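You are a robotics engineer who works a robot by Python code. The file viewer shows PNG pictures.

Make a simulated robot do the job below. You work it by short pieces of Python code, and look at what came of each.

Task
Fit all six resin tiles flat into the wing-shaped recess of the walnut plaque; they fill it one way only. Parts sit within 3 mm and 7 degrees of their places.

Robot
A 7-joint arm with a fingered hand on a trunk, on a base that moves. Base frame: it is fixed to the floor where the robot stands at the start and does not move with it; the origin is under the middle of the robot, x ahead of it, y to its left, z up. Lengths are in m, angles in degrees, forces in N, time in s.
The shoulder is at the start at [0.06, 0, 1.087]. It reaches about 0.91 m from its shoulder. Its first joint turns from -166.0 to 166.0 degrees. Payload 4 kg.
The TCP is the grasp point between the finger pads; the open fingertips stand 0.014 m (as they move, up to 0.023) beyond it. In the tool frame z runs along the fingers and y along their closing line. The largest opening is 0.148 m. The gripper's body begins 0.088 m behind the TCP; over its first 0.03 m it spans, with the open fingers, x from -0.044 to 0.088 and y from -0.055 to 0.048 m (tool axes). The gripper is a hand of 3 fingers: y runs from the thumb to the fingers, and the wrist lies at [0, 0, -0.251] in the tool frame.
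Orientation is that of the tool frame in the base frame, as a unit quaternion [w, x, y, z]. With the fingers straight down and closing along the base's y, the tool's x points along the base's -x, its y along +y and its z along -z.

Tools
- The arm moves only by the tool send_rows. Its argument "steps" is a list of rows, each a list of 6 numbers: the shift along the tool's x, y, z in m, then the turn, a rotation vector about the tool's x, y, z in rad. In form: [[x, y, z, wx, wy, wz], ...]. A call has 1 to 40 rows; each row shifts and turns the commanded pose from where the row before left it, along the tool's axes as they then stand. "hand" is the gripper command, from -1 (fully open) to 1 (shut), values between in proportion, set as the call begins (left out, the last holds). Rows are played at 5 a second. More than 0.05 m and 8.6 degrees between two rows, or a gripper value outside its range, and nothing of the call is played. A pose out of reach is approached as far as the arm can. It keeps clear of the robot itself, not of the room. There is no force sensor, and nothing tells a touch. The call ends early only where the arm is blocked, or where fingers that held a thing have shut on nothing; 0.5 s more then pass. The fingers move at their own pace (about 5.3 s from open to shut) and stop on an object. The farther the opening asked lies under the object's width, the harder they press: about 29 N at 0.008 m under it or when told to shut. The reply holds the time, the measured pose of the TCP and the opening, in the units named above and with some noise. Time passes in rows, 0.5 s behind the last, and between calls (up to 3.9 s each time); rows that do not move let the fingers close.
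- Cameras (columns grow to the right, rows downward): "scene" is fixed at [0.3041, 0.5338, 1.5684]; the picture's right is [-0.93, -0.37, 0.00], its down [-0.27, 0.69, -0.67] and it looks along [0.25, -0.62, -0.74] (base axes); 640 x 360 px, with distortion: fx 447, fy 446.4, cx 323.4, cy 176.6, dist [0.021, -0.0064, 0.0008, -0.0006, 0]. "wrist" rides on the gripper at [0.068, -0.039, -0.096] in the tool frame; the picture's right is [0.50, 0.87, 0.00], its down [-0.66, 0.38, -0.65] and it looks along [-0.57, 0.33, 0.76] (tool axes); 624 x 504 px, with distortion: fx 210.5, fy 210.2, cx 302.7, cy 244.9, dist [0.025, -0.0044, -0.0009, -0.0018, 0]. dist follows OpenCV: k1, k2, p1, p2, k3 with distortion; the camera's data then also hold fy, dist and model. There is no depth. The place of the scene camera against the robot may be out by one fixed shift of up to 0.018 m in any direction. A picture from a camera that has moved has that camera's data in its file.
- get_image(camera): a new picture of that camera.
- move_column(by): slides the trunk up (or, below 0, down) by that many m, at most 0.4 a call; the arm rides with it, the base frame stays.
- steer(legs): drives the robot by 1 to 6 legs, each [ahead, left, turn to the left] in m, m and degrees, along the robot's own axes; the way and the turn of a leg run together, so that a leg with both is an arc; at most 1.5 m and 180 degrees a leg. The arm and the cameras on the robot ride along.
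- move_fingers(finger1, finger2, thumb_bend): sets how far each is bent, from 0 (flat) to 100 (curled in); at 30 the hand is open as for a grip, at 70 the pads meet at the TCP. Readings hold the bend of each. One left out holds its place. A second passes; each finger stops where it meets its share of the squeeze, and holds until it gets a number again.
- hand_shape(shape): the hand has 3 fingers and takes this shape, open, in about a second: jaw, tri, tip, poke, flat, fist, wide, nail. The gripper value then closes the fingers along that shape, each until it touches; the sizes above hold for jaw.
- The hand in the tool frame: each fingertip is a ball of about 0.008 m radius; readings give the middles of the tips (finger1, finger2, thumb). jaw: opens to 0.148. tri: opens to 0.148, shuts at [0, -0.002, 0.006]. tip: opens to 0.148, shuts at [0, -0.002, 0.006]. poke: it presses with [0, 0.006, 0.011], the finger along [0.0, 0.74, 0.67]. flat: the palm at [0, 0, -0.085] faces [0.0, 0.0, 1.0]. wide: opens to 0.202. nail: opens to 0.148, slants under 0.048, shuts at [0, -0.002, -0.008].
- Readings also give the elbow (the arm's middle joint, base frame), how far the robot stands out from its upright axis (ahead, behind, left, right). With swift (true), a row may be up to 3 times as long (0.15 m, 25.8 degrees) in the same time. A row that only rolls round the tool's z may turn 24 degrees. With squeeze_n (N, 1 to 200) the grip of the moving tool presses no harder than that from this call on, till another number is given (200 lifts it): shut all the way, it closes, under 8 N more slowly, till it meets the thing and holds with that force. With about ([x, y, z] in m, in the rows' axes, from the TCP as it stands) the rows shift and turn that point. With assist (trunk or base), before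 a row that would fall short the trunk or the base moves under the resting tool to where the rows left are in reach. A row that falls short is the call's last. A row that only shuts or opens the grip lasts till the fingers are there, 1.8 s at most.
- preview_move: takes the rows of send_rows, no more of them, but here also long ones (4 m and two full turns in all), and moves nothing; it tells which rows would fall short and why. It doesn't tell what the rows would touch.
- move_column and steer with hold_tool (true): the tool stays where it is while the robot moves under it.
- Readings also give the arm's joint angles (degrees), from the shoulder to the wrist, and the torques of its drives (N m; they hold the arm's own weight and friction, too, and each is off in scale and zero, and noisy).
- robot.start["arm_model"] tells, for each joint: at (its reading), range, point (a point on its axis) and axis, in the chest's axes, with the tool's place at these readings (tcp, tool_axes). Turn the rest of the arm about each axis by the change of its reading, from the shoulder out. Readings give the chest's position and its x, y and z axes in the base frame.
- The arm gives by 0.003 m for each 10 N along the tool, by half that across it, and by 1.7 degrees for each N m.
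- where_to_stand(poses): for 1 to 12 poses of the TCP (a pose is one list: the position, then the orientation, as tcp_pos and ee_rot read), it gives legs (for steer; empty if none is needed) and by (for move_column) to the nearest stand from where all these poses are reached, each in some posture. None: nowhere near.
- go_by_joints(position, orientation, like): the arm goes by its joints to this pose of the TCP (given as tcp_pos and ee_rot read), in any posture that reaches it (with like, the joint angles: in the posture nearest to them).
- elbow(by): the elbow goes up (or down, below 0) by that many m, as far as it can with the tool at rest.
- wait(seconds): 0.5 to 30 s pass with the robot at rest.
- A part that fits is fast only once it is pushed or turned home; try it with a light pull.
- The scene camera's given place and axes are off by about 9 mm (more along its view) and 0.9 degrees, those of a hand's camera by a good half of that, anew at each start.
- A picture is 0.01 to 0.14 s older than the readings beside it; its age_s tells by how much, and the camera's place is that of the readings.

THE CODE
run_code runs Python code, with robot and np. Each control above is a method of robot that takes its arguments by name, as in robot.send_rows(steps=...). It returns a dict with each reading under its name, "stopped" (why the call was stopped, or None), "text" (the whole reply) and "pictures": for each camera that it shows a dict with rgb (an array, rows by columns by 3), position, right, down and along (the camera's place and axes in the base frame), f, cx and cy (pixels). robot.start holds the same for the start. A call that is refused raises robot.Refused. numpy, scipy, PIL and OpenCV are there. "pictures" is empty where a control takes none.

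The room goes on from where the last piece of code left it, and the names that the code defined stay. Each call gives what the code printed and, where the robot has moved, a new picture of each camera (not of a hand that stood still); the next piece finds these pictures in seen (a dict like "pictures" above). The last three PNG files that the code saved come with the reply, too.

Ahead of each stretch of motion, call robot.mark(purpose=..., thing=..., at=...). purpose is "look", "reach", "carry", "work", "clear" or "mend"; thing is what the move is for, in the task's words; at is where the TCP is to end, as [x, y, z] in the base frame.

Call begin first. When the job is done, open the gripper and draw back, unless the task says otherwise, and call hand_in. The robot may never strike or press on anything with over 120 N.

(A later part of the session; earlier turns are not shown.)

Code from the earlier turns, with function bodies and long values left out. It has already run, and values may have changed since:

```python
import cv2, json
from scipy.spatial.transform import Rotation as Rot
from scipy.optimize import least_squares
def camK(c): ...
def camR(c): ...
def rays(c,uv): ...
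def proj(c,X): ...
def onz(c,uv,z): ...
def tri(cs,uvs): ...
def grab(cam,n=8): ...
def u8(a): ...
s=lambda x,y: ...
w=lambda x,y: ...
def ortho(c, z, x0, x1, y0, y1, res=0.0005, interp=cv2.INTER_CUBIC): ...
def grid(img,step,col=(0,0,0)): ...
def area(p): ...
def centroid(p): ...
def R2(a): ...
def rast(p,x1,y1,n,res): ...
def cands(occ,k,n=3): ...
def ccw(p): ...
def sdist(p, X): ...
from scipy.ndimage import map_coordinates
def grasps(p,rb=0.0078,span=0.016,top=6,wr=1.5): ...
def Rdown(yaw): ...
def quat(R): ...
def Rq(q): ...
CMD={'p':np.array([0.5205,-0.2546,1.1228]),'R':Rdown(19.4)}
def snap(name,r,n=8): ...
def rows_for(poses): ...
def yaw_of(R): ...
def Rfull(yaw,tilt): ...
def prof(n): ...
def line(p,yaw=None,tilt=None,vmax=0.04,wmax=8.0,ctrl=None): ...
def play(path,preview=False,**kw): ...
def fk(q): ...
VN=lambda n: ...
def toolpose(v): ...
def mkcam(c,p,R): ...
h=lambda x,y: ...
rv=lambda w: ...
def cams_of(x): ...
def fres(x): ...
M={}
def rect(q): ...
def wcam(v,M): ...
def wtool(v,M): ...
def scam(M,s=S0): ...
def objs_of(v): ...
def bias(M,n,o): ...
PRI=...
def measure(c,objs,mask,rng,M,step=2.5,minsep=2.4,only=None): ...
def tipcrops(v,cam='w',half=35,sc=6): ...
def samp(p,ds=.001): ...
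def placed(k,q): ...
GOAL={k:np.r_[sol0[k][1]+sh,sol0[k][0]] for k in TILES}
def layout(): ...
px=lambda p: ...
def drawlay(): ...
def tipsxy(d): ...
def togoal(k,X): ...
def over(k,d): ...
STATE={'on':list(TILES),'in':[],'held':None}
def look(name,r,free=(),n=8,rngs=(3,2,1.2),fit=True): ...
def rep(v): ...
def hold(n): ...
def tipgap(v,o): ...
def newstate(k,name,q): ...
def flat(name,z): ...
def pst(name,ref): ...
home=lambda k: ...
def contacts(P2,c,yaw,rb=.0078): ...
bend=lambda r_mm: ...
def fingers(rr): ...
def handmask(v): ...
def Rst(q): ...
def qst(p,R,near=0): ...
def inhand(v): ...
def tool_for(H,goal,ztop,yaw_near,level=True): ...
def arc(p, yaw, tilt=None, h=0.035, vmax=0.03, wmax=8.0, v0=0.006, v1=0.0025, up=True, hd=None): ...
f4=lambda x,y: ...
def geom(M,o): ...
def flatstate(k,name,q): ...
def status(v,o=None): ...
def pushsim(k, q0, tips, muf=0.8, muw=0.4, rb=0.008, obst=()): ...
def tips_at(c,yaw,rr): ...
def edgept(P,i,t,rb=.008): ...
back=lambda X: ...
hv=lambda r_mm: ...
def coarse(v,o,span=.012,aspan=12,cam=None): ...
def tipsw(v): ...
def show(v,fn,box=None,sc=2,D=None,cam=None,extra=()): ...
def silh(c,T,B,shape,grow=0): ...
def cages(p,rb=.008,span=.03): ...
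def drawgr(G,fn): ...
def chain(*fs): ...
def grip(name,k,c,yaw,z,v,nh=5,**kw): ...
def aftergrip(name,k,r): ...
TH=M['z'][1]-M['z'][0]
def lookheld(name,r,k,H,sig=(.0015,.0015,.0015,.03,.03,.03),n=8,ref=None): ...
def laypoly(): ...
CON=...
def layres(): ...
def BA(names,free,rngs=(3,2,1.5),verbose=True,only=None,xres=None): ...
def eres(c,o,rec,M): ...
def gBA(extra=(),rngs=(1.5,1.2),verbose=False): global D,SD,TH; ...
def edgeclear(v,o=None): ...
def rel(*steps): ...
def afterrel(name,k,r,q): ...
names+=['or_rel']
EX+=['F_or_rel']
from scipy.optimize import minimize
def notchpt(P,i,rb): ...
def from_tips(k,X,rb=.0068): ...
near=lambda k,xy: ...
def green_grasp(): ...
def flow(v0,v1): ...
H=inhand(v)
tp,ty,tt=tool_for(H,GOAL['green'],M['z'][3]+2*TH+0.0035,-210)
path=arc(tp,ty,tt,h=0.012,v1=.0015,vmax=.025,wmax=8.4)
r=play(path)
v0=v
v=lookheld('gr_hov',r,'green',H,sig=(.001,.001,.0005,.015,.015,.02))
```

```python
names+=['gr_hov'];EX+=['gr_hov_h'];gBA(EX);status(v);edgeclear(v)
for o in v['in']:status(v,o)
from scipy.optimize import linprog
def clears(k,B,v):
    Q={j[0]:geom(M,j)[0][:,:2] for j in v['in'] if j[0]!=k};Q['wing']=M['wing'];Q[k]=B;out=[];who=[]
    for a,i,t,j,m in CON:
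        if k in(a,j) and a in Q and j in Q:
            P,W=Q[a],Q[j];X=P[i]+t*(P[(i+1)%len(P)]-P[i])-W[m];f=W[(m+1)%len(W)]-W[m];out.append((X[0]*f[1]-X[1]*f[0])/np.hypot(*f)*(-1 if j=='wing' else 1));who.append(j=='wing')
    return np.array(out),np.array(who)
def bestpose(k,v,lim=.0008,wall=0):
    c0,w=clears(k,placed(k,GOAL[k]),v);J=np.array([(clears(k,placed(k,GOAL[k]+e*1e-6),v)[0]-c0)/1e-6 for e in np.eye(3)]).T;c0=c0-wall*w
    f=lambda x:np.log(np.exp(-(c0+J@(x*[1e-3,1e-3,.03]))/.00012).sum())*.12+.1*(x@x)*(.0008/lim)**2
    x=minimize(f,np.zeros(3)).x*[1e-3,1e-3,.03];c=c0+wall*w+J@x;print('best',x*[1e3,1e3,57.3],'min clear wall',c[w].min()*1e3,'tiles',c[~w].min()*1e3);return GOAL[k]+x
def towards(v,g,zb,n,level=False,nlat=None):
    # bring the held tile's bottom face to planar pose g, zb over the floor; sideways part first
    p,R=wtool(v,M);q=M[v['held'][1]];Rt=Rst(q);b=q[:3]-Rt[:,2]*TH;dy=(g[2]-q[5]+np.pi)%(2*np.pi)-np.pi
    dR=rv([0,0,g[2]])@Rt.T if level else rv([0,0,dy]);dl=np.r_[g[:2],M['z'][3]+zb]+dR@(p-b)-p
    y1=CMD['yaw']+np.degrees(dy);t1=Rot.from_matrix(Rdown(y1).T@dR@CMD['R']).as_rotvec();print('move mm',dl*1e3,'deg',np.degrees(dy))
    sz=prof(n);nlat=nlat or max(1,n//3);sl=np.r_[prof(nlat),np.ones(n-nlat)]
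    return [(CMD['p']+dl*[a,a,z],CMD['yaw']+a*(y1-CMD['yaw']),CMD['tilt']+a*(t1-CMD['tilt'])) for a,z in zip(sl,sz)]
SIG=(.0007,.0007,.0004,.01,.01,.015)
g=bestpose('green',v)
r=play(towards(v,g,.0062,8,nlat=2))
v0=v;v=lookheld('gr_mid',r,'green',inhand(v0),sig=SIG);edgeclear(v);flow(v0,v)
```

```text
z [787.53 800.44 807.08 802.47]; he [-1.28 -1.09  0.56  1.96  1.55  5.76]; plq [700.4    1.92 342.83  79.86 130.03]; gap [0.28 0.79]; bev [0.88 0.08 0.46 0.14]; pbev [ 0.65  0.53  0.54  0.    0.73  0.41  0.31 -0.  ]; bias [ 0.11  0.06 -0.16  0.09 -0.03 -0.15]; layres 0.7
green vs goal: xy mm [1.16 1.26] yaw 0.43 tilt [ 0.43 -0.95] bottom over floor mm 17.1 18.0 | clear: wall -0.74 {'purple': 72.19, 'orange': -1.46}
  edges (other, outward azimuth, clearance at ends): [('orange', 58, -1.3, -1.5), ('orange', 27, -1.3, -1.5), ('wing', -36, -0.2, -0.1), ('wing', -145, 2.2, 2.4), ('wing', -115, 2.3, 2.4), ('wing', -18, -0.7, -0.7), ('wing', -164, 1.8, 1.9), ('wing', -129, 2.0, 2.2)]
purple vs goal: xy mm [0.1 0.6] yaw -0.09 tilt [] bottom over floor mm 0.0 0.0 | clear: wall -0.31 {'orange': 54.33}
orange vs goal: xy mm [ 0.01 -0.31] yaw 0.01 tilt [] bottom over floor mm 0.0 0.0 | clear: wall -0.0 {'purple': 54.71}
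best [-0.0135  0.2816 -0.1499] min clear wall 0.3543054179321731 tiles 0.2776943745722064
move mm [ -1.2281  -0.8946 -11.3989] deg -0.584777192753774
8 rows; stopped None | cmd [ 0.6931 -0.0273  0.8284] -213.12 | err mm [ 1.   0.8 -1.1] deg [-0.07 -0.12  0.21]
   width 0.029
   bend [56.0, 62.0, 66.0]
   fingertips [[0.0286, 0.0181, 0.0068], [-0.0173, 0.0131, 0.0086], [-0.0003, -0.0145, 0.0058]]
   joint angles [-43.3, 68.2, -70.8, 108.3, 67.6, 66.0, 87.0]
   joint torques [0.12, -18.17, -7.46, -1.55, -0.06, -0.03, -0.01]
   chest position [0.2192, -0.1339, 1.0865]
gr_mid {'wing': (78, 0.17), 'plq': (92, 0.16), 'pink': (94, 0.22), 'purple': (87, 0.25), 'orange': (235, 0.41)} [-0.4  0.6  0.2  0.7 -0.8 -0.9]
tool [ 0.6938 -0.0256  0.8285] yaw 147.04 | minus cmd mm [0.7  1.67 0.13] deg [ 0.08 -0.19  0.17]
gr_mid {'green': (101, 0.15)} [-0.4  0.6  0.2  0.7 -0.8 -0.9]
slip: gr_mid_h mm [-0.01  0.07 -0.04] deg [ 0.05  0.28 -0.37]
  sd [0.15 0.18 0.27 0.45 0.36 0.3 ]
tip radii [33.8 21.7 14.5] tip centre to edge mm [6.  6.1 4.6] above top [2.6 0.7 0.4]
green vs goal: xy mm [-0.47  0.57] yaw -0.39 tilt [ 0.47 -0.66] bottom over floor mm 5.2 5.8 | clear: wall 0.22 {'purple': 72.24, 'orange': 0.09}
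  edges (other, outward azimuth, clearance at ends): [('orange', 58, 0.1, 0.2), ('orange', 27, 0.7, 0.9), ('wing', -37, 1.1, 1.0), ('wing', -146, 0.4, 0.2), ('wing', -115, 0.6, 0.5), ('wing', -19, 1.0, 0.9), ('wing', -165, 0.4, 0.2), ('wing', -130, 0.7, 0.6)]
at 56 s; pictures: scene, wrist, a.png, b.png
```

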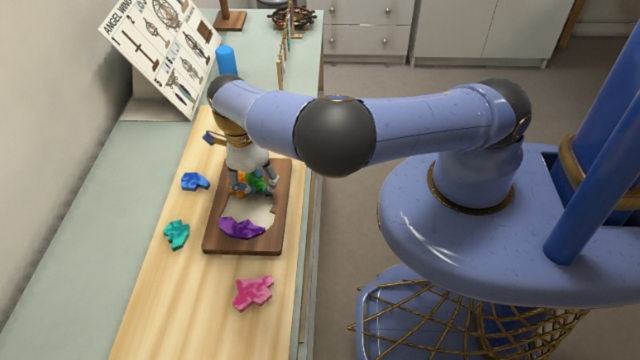

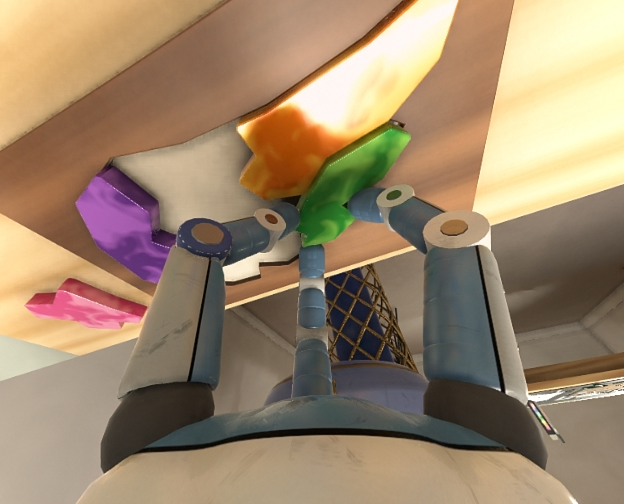

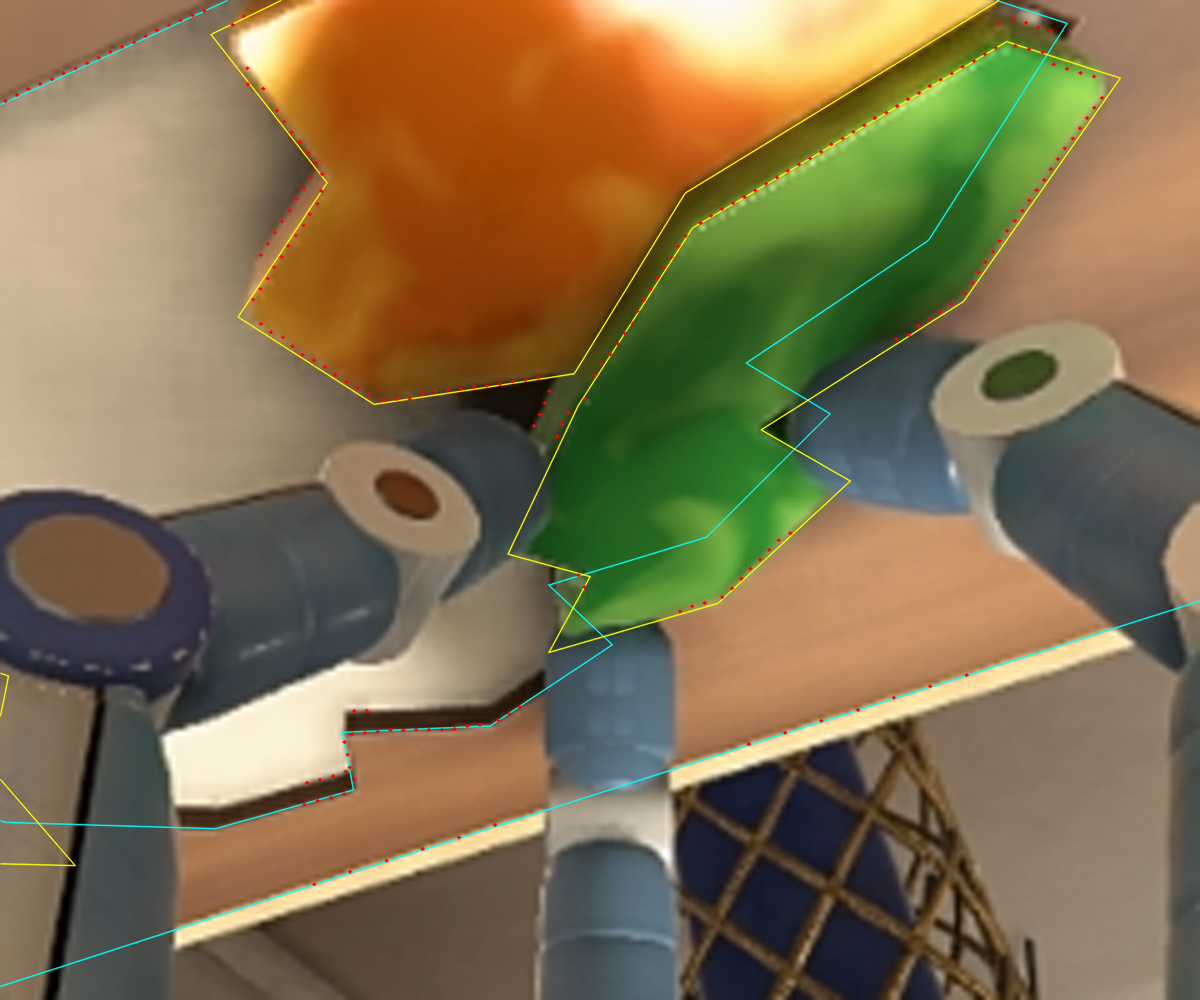

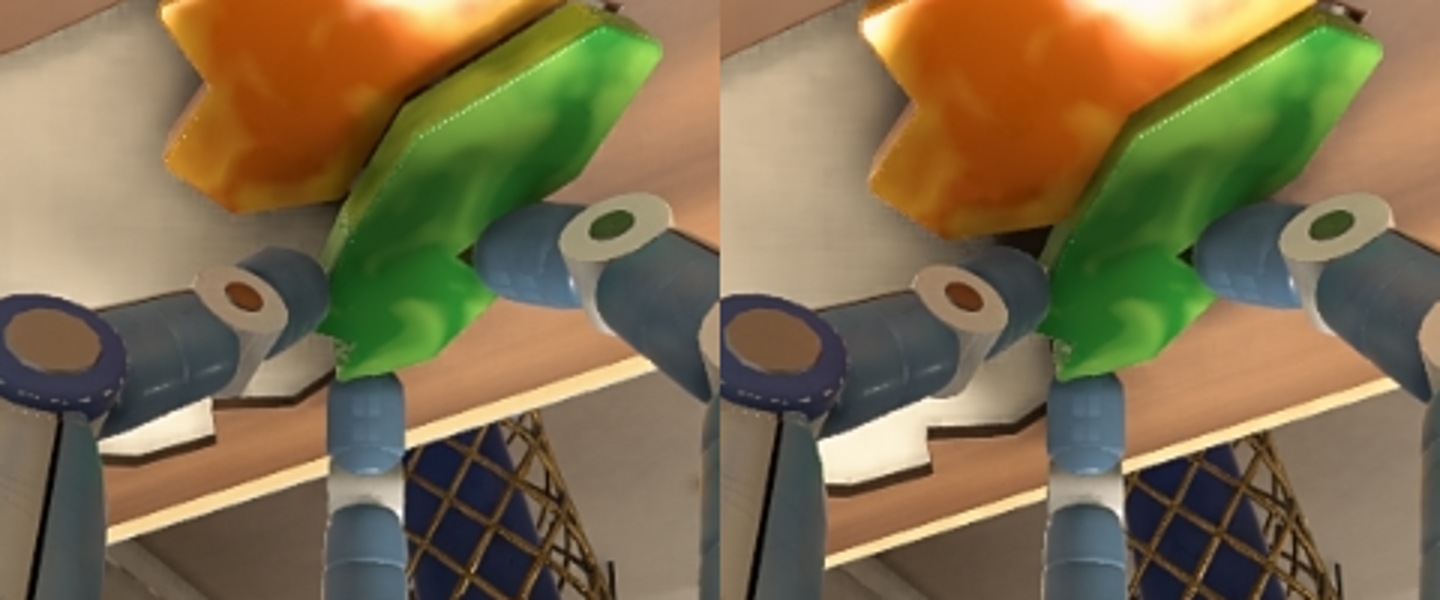

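```python
r=play(rel((.1,0,-.6),(.1,0,-1.0),(0,0,-1.0),(0,-.3,-.8)))
v0=v;v=lookheld('gr_in',r,'green',inhand(v0),sig=SIG);edgeclear(v);flow(v0,v)
```

```text
4 rows; stopped None | cmd [ 0.6933 -0.0276  0.825 ] -213.12 | err mm [-0.2  0.5  0.8] deg [ 0.04 -0.15  0.21]
   width 0.029
   bend [56.0, 62.0, 66.0]
   fingertips [[0.0283, 0.0175, 0.0068], [-0.0174, 0.0136, 0.0089], [-0.0003, -0.0145, 0.0058]]
   joint angles [-43.3, 68.3, -70.5, 108.5, 67.9, 65.6, 86.7]
   joint torques [-0.03, -17.13, -6.23, -0.9, -0.45, 0.35, 0.03]
   chest position [0.2192, -0.1339, 1.0865]
gr_in {'wing': (85, 0.16), 'plq': (90, 0.17), 'pink': (98, 0.21), 'purple': (87, 0.25), 'orange': (238, 0.47)} [-0.1  0.2 -0.3  0.3 -0.8 -2.5]
tool [ 0.6932 -0.0263  0.8259] yaw 147.05 | minus cmd mm [-0.03  1.25  0.96] deg [ 0.11 -0.26  0.18]
gr_in {'green': (88, 0.2)} [-0.1  0.2 -0.3  0.3 -0.8 -2.5]
slip: gr_in_h mm [-0.08  0.03 -0.34] deg [ 0.13  0.69 -0.85]
  sd [0.19 0.21 0.3  0.47 0.44 0.35]
tip radii [33.3 22.1 14.5] tip centre to edge mm [5.9 6.9 4.3] above top [2.8 0.3 0.5]
green vs goal: xy mm [-1.08 -0.11] yaw -1.23 tilt [ 0.62 -0.04] bottom over floor mm 2.3 2.9 | clear: wall -1.13 {'purple': 72.54, 'orange': 0.95}
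  edges (other, outward azimuth, clearance at ends): [('orange', 58, 0.9, 1.4), ('orange', 27, 1.7, 2.4), ('wing', -38, 1.6, 1.3), ('wing', -147, -0.6, -1.1), ('wing', -116, -0.6, -1.0), ('wing', -20, 1.8, 1.5), ('wing', -166, -0.1, -0.6), ('wing', -131, 0.1, -0.4)]
at 57 s; pictures: scene, wrist, a.png, b.png
```

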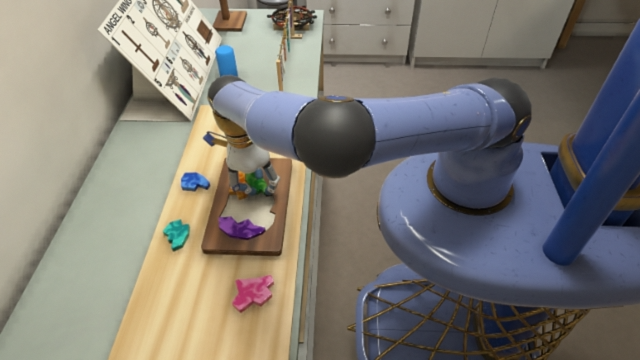

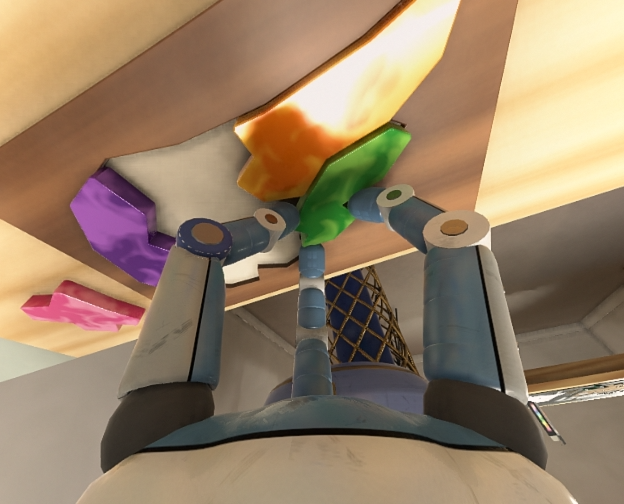

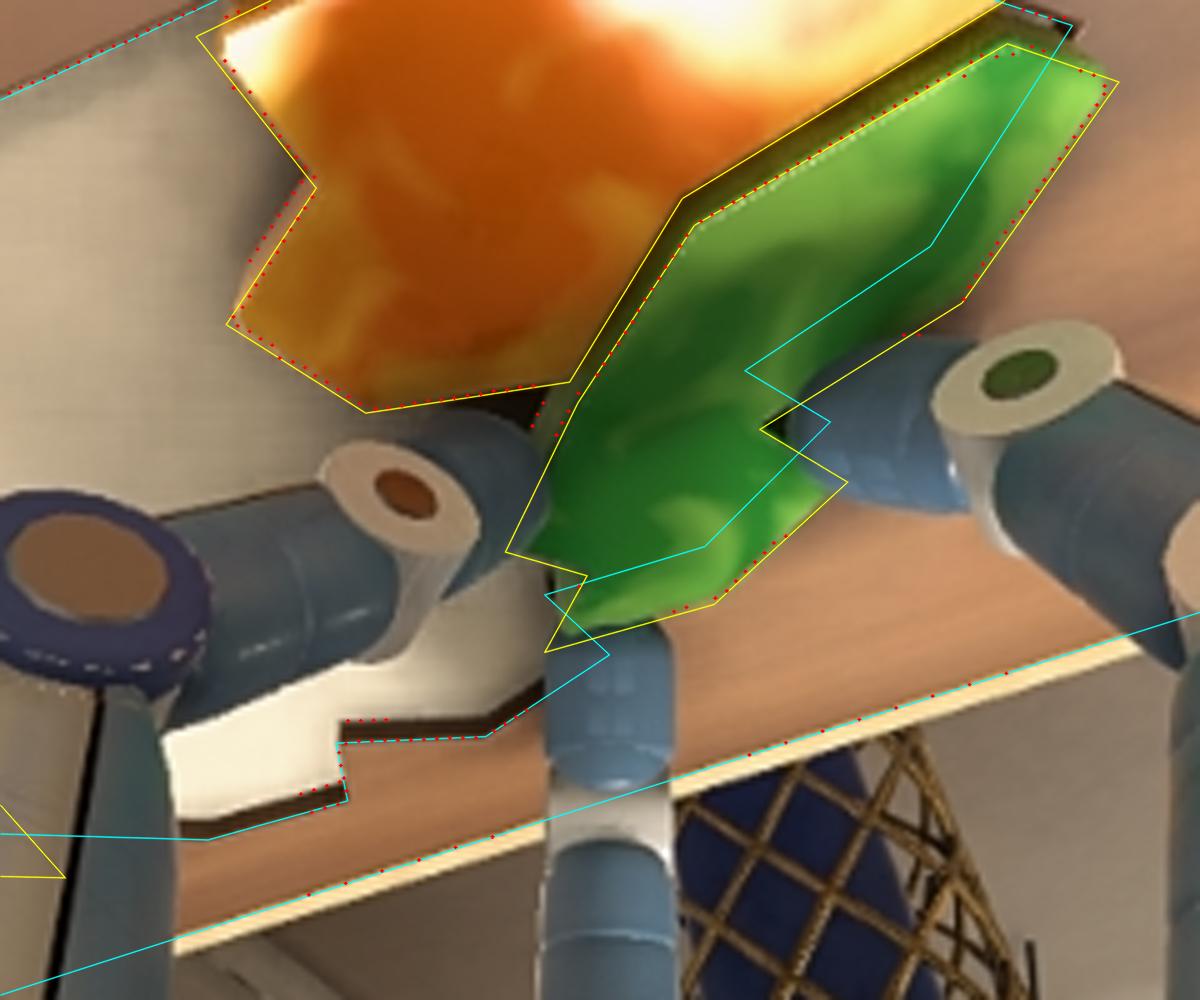

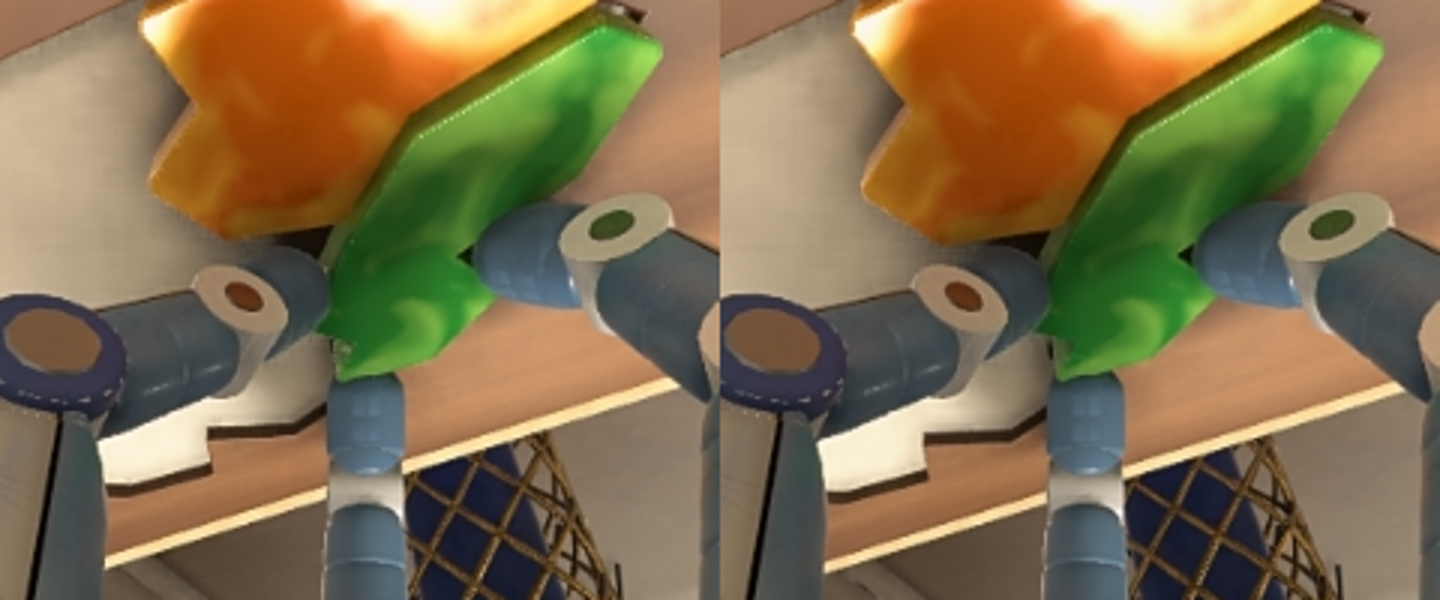

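```python
def jac(q):
    p0,R0=fk(q);return np.array([(fk(np.array(q)+.01*e)[0]-p0)/np.radians(.01) for e in np.eye(7)])
def force(v0,v1):
    dt=np.array(v1['r']['joint torques'])-v0['r']['joint torques'];J=jac(v1['r']['joint angles']);w=1/np.array([.2,.25,.12,.12,.05,.05,.03])
    F=-np.linalg.lstsq(J*w[:,None],dt*w,rcond=None)[0];print('force on hand N',F.round(1));return F
def texshift(v0,v1):
    c=wcam(v0,M);uv=proj(c,geom(M,v0['held'])[0]);m=np.zeros((504,624),np.uint8);cv2.fillPoly(m,[np.round(uv).astype(np.int32)],1);m=cv2.erode(m,np.ones((9,9),np.uint8))&(1-handmask(v0))
    f=lambda x:(lambda g:g-cv2.GaussianBlur(g,(0,0),2.5))(cv2.GaussianBlur(np.log(x['w']['rgb'].sum(2)+10).astype(np.float32),(0,0),1))
    a,b=f(v0),f(v1);Y,X=np.nonzero(m);xc,yc=X.mean(),Y.mean()
    def res(p):return map_coordinates(b,[Y+p[1]+p[2]*(X-xc)+p[3]*(Y-yc),X+p[0]-p[2]*(Y-yc)+p[3]*(X-xc)],order=3,output=float)*(1+p[4])-a[Y,X]
    p=least_squares(res,np.zeros(5),x_scale=[1,1,.02,.02,.3],loss='soft_l1',f_scale=.005).x;print('texture shift px',p[:2].round(2),'rot deg',np.degrees(p[2]).round(2),'scale %',(p[3]*100).round(2))
force(v0,v);texshift(v0,v);texshift(VN('gr_hov'),v0)
force(VN('or_hov'),VN('or_in'));force(VN('or_in'),VN('or_rel'))
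def rigid(v,H):
    p,R=wtool(v,M);M[v['held'][1]][:]=qst(p+R@H[0],R@H[1],GOAL[v['held'][0]][2]);status(v);edgeclear(v)
rigid(v,inhand(VN('gr_hov')))
```

```text
force on hand N [2.1 0.3 2.2]
texture shift px [ 0.22 -0.29] rot deg 0.23 scale % 0.16
texture shift px [-0.    0.01] rot deg -0.0 scale % -0.02
force on hand N [-0.2 -0.1  1.1]
force on hand N [0.3 0.4 0.2]
green vs goal: xy mm [-0.98 -0.21] yaw -0.01 tilt [ 0.44 -1.01] bottom over floor mm 2.5 3.5 | clear: wall -0.45 {'purple': 72.96, 'orange': 1.02}
  edges (other, outward azimuth, clearance at ends): [('orange', 58, 1.0, 1.0), ('orange', 27, 1.4, 1.4), ('wing', -37, 0.8, 0.8), ('wing', -146, -0.4, -0.4), ('wing', -115, -0.1, -0.1), ('wing', -19, 1.0, 1.0), ('wing', -165, -0.4, -0.5), ('wing', -129, -0.3, -0.3)]
at 57 s; pictures: none, as the robot has not moved
```

```python
robot.mark(purpose='clear',thing='green resin tile',at=[float(a) for a in CMD['p']])
r=fingers(np.array([40.5,28.5,21.0]))
v=afterrel('gr_rel','green',r,M['gr_in_h']);force(VN('gr_mid'),v)
```

```text
fingers None asked [40.5 28.5 21. ] radii [40.4 29.1 21.8] z [6.  6.5 5.5] bend [53.0, 58.0, 62.0] clock 58.1
gr_rel {'wing': (105, 0.16), 'plq': (91, 0.16), 'pink': (91, 0.19), 'purple': (82, 0.26), 'orange': (280, 0.49)} [-0.3  0.8 -0.3  0.6 -0.5 -0.5]
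tool [ 0.693  -0.0274  0.8252] yaw 147.07 | minus cmd mm [-0.28  0.23  0.23] deg [ 0.07 -0.19  0.2 ]
gr_rel {'green': (41, 0.18)} [-0.3  0.8 -0.3  0.6 -0.5 -0.5]
free fit: green vs goal: xy mm [-0.5  -1.89] yaw -3.8 tilt [ 4.11 -0.6 ] bottom over floor mm -2.2 1.9 | clear: wall -3.38 {'purple': 73.28, 'orange': 1.23}
gr_rel {'green': (139, 0.1)} [-0.3  0.8 -0.3  0.6 -0.5 -0.5]
green vs goal: xy mm [-0.11 -0.42] yaw 0.13 tilt [] bottom over floor mm 0.0 0.0 | clear: wall -0.19 {'purple': 73.45, 'orange': 0.87}
  edges (other, outward azimuth, clearance at ends): [('orange', 58, 1.0, 0.9), ('orange', 27, 0.9, 0.9), ('wing', -36, 0.1, 0.1), ('wing', -146, -0.1, 0.0), ('wing', -115, -0.1, -0.0), ('wing', -19, 0.2, 0.2), ('wing', -165, 0.0, 0.1), ('wing', -129, -0.2, -0.1)]
tip radii [40.4 29.1 21.8] tip centre to edge mm [ 7.8 13.8 10.8] above top [5.6 5.  2.2]
force on hand N [ 0.1 -0.1 -0.2]
at 58 s; pictures: scene, wrist, a.png
```

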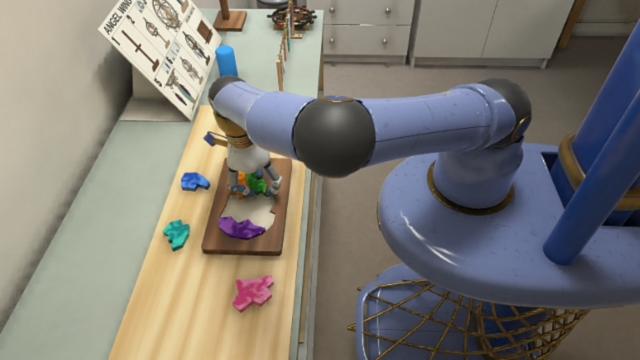

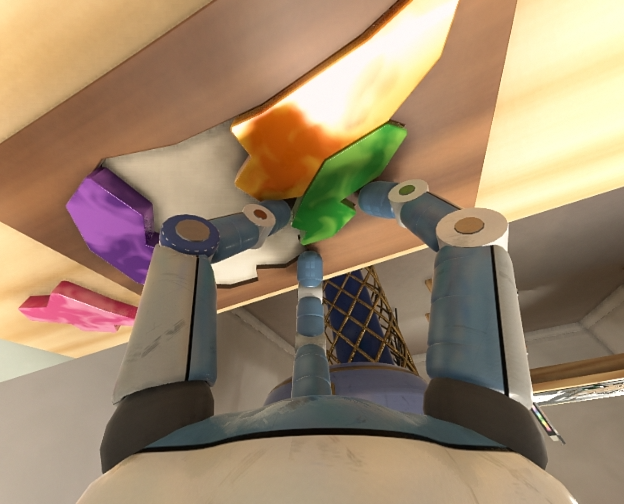

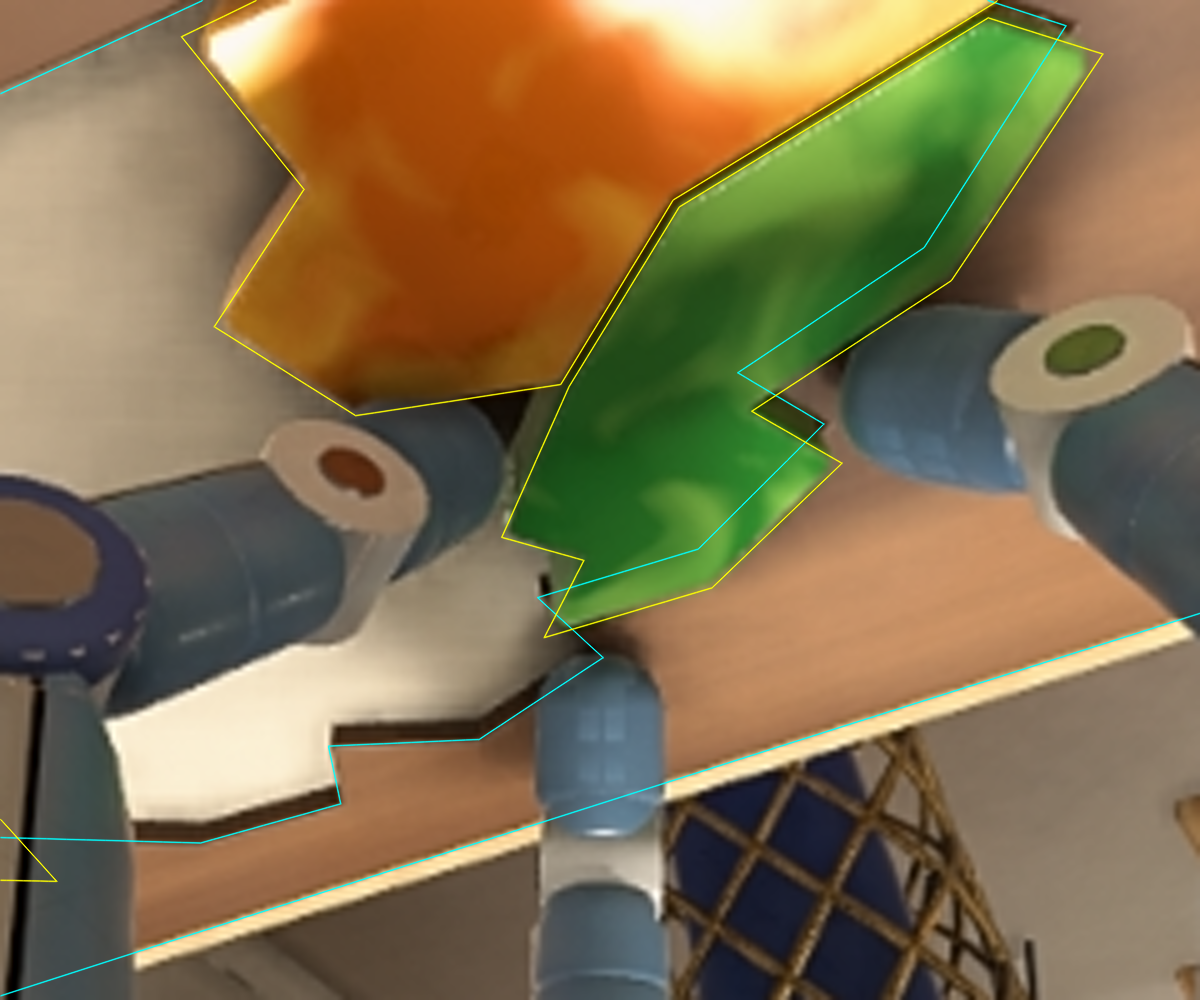

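```python
def afterrel(name,k,r,q):
    STATE['held']=None;o=flatstate(k,'F_'+name,q[[0,1,-1]]);STATE['in']=[x for x in STATE['in'] if x[0]!=k]+[o]
    v=look(name,r,fit=False);BA([name],['v'+name],only=[x for x in objs_of(v) if x!=o]);rep(v)
    v['D'],_=BA([name],[o[1]],only=[o]);status(v,o);edgeclear(v,o);tipgap(v,o);show(v,'a.png',(190,120,430,320),5)
    o6=newstate(k,name+'_6',np.r_[M[o[1]][:2],M['z'][3]+TH,0,0,M[o[1]][2]]);PRI[o6[1]][1][:]=[.003,.003,.004,.1,.1,.1];v['in'][-1]=o6
    BA([name],[o6[1]],(3,2,1.3),only=[o6]);print('free fit:',end=' ');status(v,o6);v['in'][-1]=o
    return v
names+=['gr_rel'];EX+=['F_gr_rel'];gBA(EX)
d=cages(M['blue'],rb=.007)[0];print(d);gp=np.r_[d['c'],0.8082];gy=d['a']-270
path=arc(gp,gy,np.zeros(3),h=0.024,vmax=.035,v0=.006,v1=.0012)
print(play(path,preview=True))
robot.mark(purpose='reach',thing='blue resin tile',at=[float(a) for a in gp])
r=play(path,hand=hv(42))
v=look('bl_down',r);names.append('bl_down');gBA(EX);rep(v);tipgap(v,('blue','on'))
p,R=wtool(v,M);print(contacts(M['blue'],p[:2],yaw_of(R),.007));d=cages(M['blue'],rb=.007)[0];print(d)
show(v,'a.png',None,2)
```

```text
z [787.53 800.44 807.07 802.47]; he [-1.34 -1.15  0.59  2.    1.42  5.61]; plq [700.36   1.85 342.81  79.78 129.96]; gap [0.26 0.66]; bev [0.92 0.06 0.44 0.16]; pbev [ 0.64  0.5   0.48  0.    0.75  0.41  0.32 -0.  ]; bias [ 0.11  0.14 -0.18  0.09  0.   -0.16]; layres 0.77
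{'a': 32, 'c': array([ 0.8576, -0.0076]), 'r': array([0.0307, 0.0308, 0.0306]), 'depth': np.float64(0.0017904831303313384), 'dev': array([  3,  33, -12]), 'w': array([0.1544, 0.4676, 0.378 ])}
every row is in reach
fingertips at the last pose, as now bent (base frame): [[0.859, -0.047, 0.802], [0.831, 0.006, 0.802], [0.876, 0.005, 0.803]]
14 rows; stopped None | cmd [ 0.8576 -0.0076  0.8082] -238.0 | err mm [ 0.8  1.  -0.4] deg [ 0.11  0.2  -0.31]
   width 0.0682
   bend [52.0, 52.0, 51.0]
   fingertips [[0.0358, 0.0207, 0.006], [-0.0354, 0.0205, 0.0061], [0.0004, -0.0424, 0.0051]]
   joint angles [-21.1, 80.0, -68.6, 66.2, 71.7, 75.0, 126.7]
   joint torques [-0.26, -23.75, -6.85, -1.58, 0.07, -0.07, -0.03]
   chest position [0.219, -0.1332, 1.0857]
bl_down {'wing': (50, 0.12), 'plq': (36, 0.16), 'pink': (11, 0.1), 'teal': (38, 0.15), 'blue': (138, 0.38), 'purple': (19, 0.19), 'orange': (60, 0.31), 'green': (21, 0.12)} [-0.5 -0.3  0.4 -1.3 -0.3  0.5]
tool [ 0.8579 -0.0063  0.8088] yaw 121.87 | minus cmd mm [0.26 1.32 0.61] deg [-0.02  0.04 -0.13]
z [787.57 800.48 807.12 802.49]; he [-1.35 -1.12  0.52  1.93  1.45  5.54]; plq [700.41   1.87 342.89  79.8  129.96]; gap [0.26 0.61]; bev [0.9  0.07 0.46 0.15]; pbev [ 0.66  0.5   0.52  0.    0.77  0.42  0.34 -0.  ]; bias [ 0.11  0.14 -0.19  0.09  0.   -0.17]; layres 0.78
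tool [ 0.8579 -0.0063  0.8088] yaw 121.87 | minus cmd mm [0.33 1.34 0.57] deg [-0.01  0.04 -0.13]
tip radii [41.4 40.9 42.4] tip centre to edge mm [16.4 13.7 19.6] above top [2.3 2.2 3.2]
[(31.9, -11), (31.5, 33), (29.7, 3)]
{'a': 32, 'c': array([ 0.8572, -0.0071]), 'r': array([0.0308, 0.0305, 0.031 ]), 'depth': np.float64(0.0017297637830482882), 'dev': array([  3,  33, -11]), 'w': array([0.1586, 0.4556, 0.3857])}
at 61 s; pictures: scene, wrist, a.png
```

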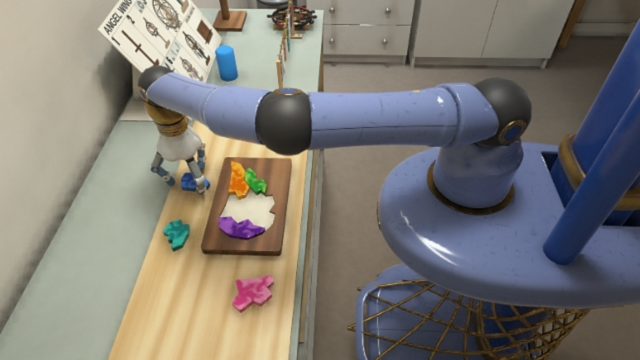

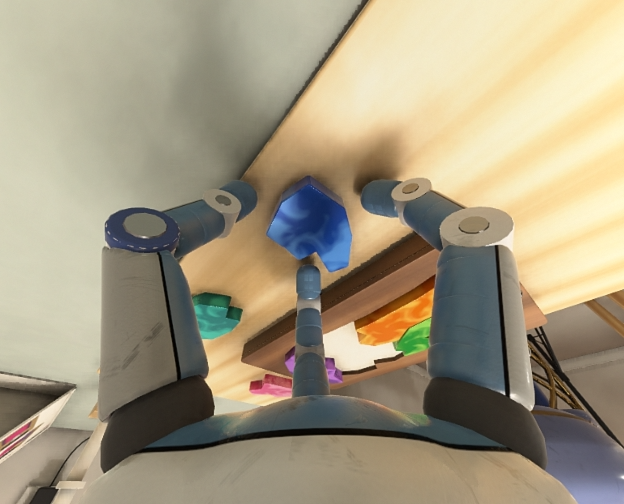

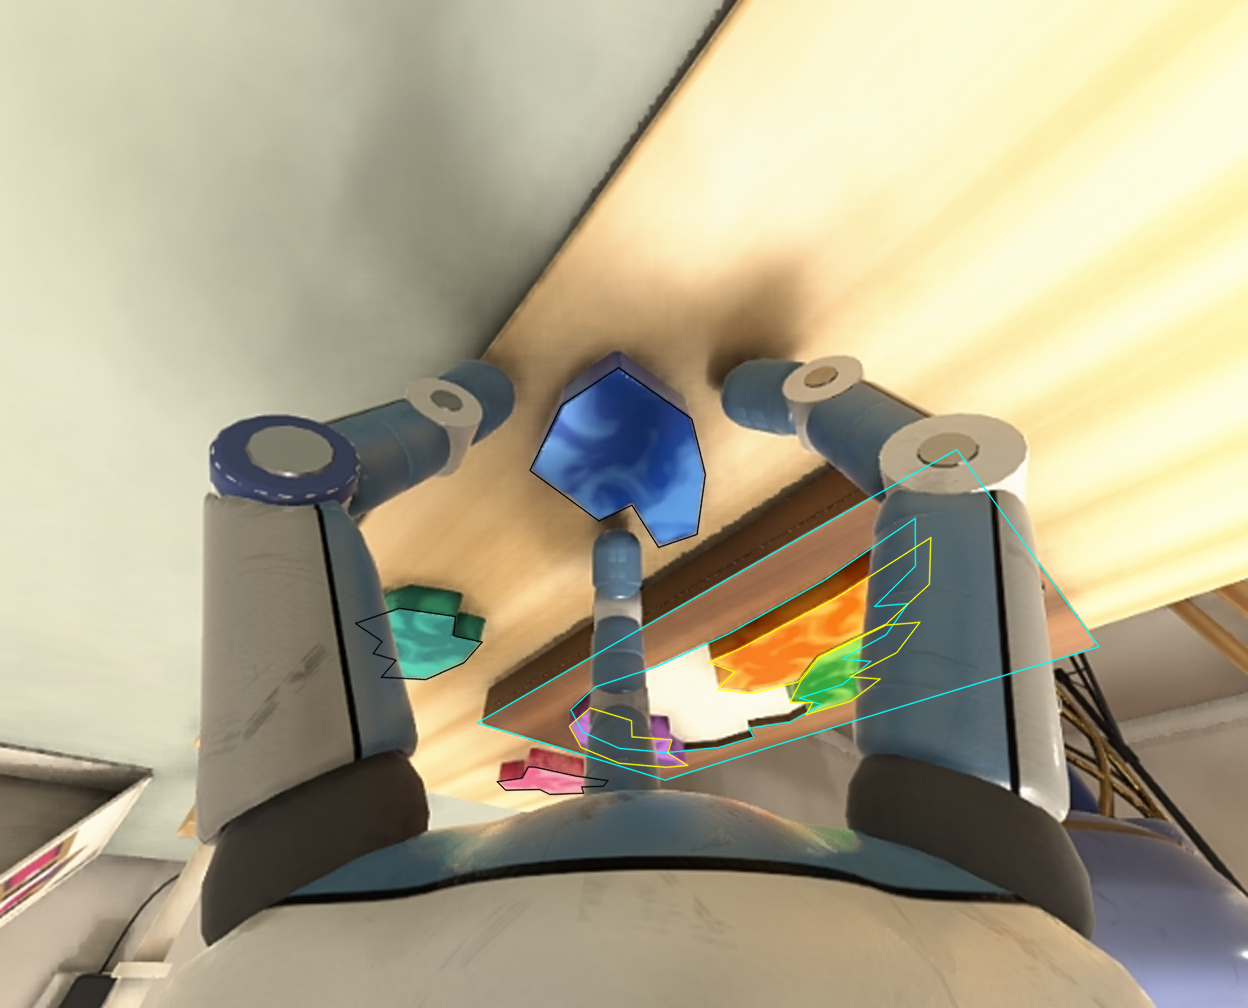

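```python
v=grip('bl_grip','blue',d['c'],d['a']-270,0.8078,v,squeeze_n=8)
```

```text
shift [-0.7818 -0.8257 -0.9687] 0.12846683590777275
6 rows; stopped None | cmd [ 0.8568 -0.0084  0.8072] -237.87 | err mm [ 1.3  2.1 -0.4] deg [ 0.06  0.1  -0.18]
   width 0.0456
   bend [59.0, 59.0, 57.0]
   fingertips [[0.0245, 0.0154, 0.0049], [-0.0239, 0.0137, 0.0046], [-0.0002, -0.0298, 0.0053]]
   joint angles [-21.2, 80.1, -68.5, 66.6, 71.8, 74.8, 126.5]
   joint torques [0.09, -24.01, -7.13, -1.79, 0.01, -0.01, 0.01]
   chest position [0.2191, -0.1332, 1.0857]
bl_grip {'wing': (49, 0.14), 'plq': (35, 0.06), 'pink': (8, 0.2), 'teal': (26, 0.19), 'purple': (17, 0.19), 'orange': (51, 0.2), 'green': (16, 0.17), 'blue': (83, 0.41)} [-0.8 -0.3  0.2 -0.7 -0.2 -0.5]
tool [ 0.8567 -0.0066  0.807 ] yaw 121.85 | minus cmd mm [-0.11  1.78 -0.21] deg [-0.01  0.06 -0.28]
bl_grip_h mm [0.05 0.67 0.45] deg [ 0.08  0.65 -1.39]
tip radii [28.9 27.5 29.8] tip centre to edge mm [5.3 5.3 5.5] above top [1.3 1.3 1. ]
at 63 s; pictures: scene, wrist, a.png
```

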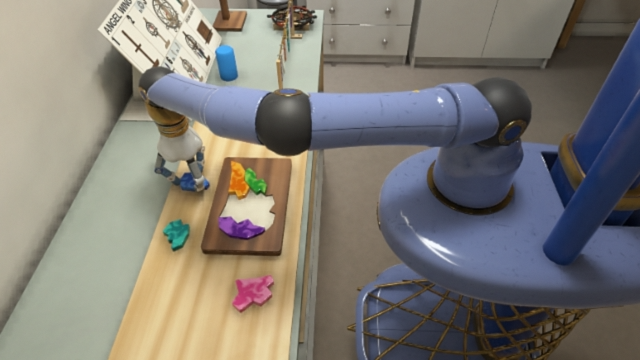

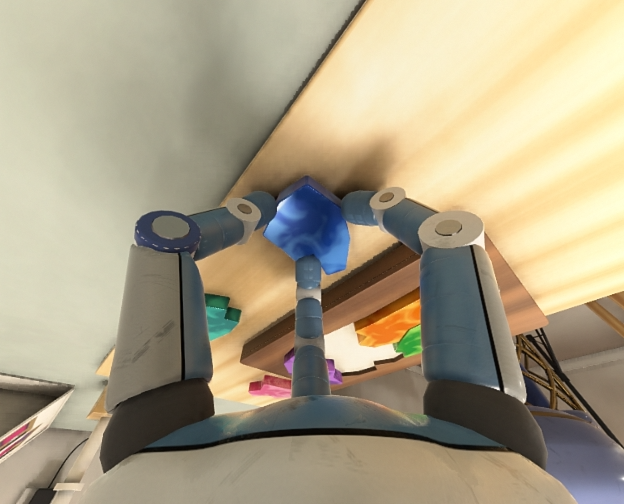

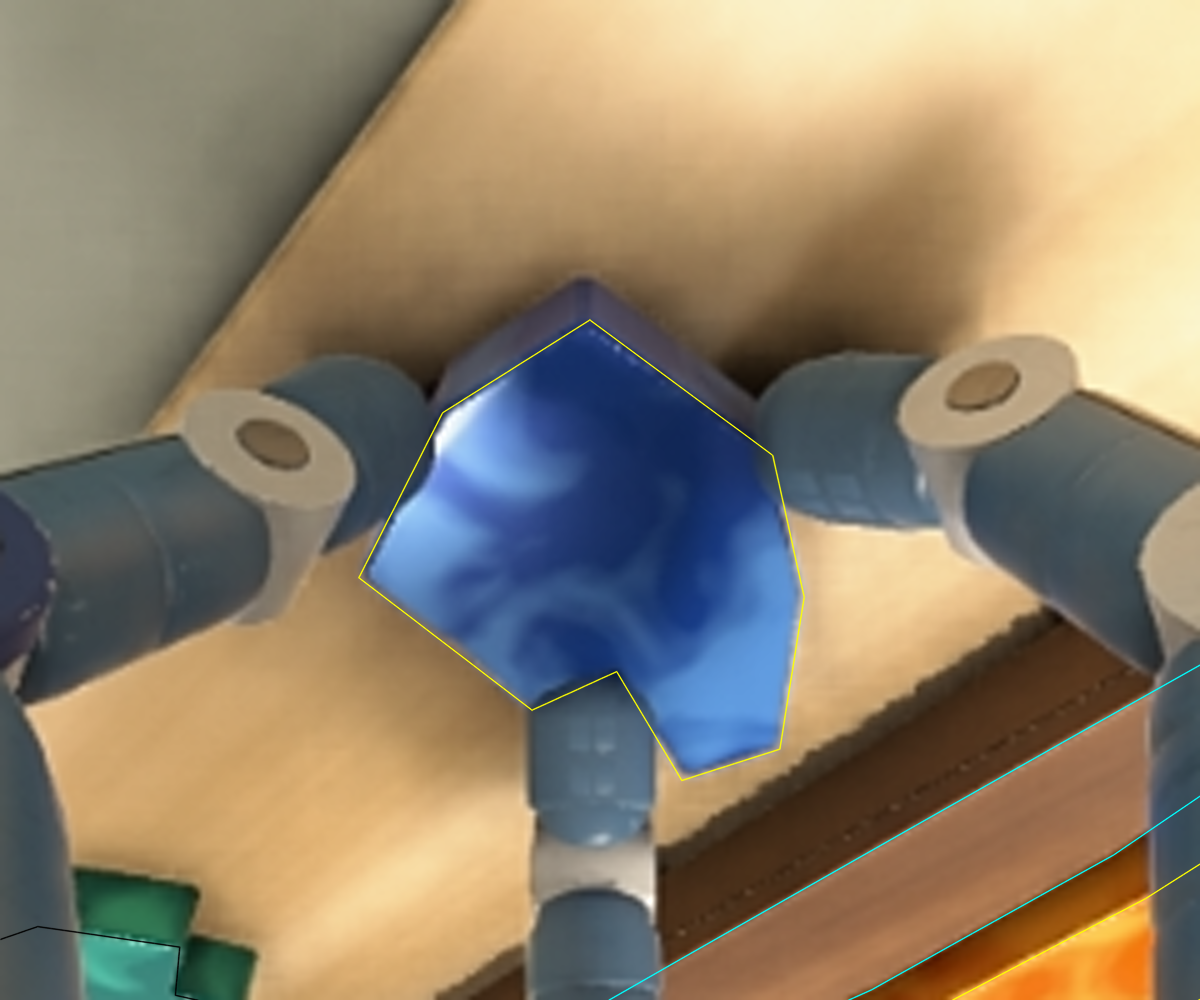

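```python
H0=inhand(v)
tp,ty,tt=tool_for(H0,GOAL['blue'],M['z'][3]+TH+.006,-78)
robot.mark(purpose='carry',thing='blue resin tile',at=[float(a) for a in tp])
r=play(rel((0,0,3),(0,0,5),(0,0,4)))
v0=v;v=lookheld('bl_up',r,'blue',H0);flow(v0,v);texshift(v0,v)
```

```text
3 rows; stopped None | cmd [ 0.8568 -0.0084  0.8192] -237.87 | err mm [ 0.2  0.7 -0. ] deg [ 0.06  0.1  -0.18]
   width 0.045
   bend [59.0, 59.0, 57.0]
   fingertips [[0.0252, 0.0147, 0.0055], [-0.0239, 0.0137, 0.0046], [-0.0002, -0.0298, 0.0053]]
   joint angles [-21.4, 78.8, -68.9, 67.2, 71.0, 75.5, 126.2]
   joint torques [-0.16, -24.61, -7.13, -1.73, -0.06, 0.01, -0.01]
   chest position [0.2191, -0.1331, 1.0857]
bl_up {'wing': (48, 0.14), 'plq': (34, 0.11), 'pink': (27, 0.15), 'teal': (25, 0.19), 'purple': (14, 0.21), 'orange': (53, 0.18), 'green': (21, 0.17)} [-0.1 -0.6  0.1 -1.  -0.6 -0.6]
tool [ 0.8566 -0.0083  0.8193] yaw 121.9 | minus cmd mm [-0.23  0.14  0.11] deg [-0.01 -0.01 -0.23]
bl_up {'blue': (82, 0.12)} [-0.1 -0.6  0.1 -1.  -0.6 -0.6]
slip: bl_up_h mm [ 0.18 -0.13 -0.16] deg [0.51 0.61 0.36]
  sd [0.19 0.11 0.37 0.72 0.41 0.26]
tip radii [29.2 27.5 29.8] tip centre to edge mm [5.3 5.4 5.4] above top [1.1 1.2 1.3]
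blue vs goal: xy mm [194.96 -47.27] yaw -161.25 tilt [0.59 1.19] bottom over floor mm -3.1 -1.4 | clear: wall -116.26 {'purple': 108.9, 'orange': 50.43, 'green': 82.1}
texture shift px [ 0.2  -0.11] rot deg -0.28 scale % -0.5
at 64 s; pictures: scene, wrist, a.png, b.png
```

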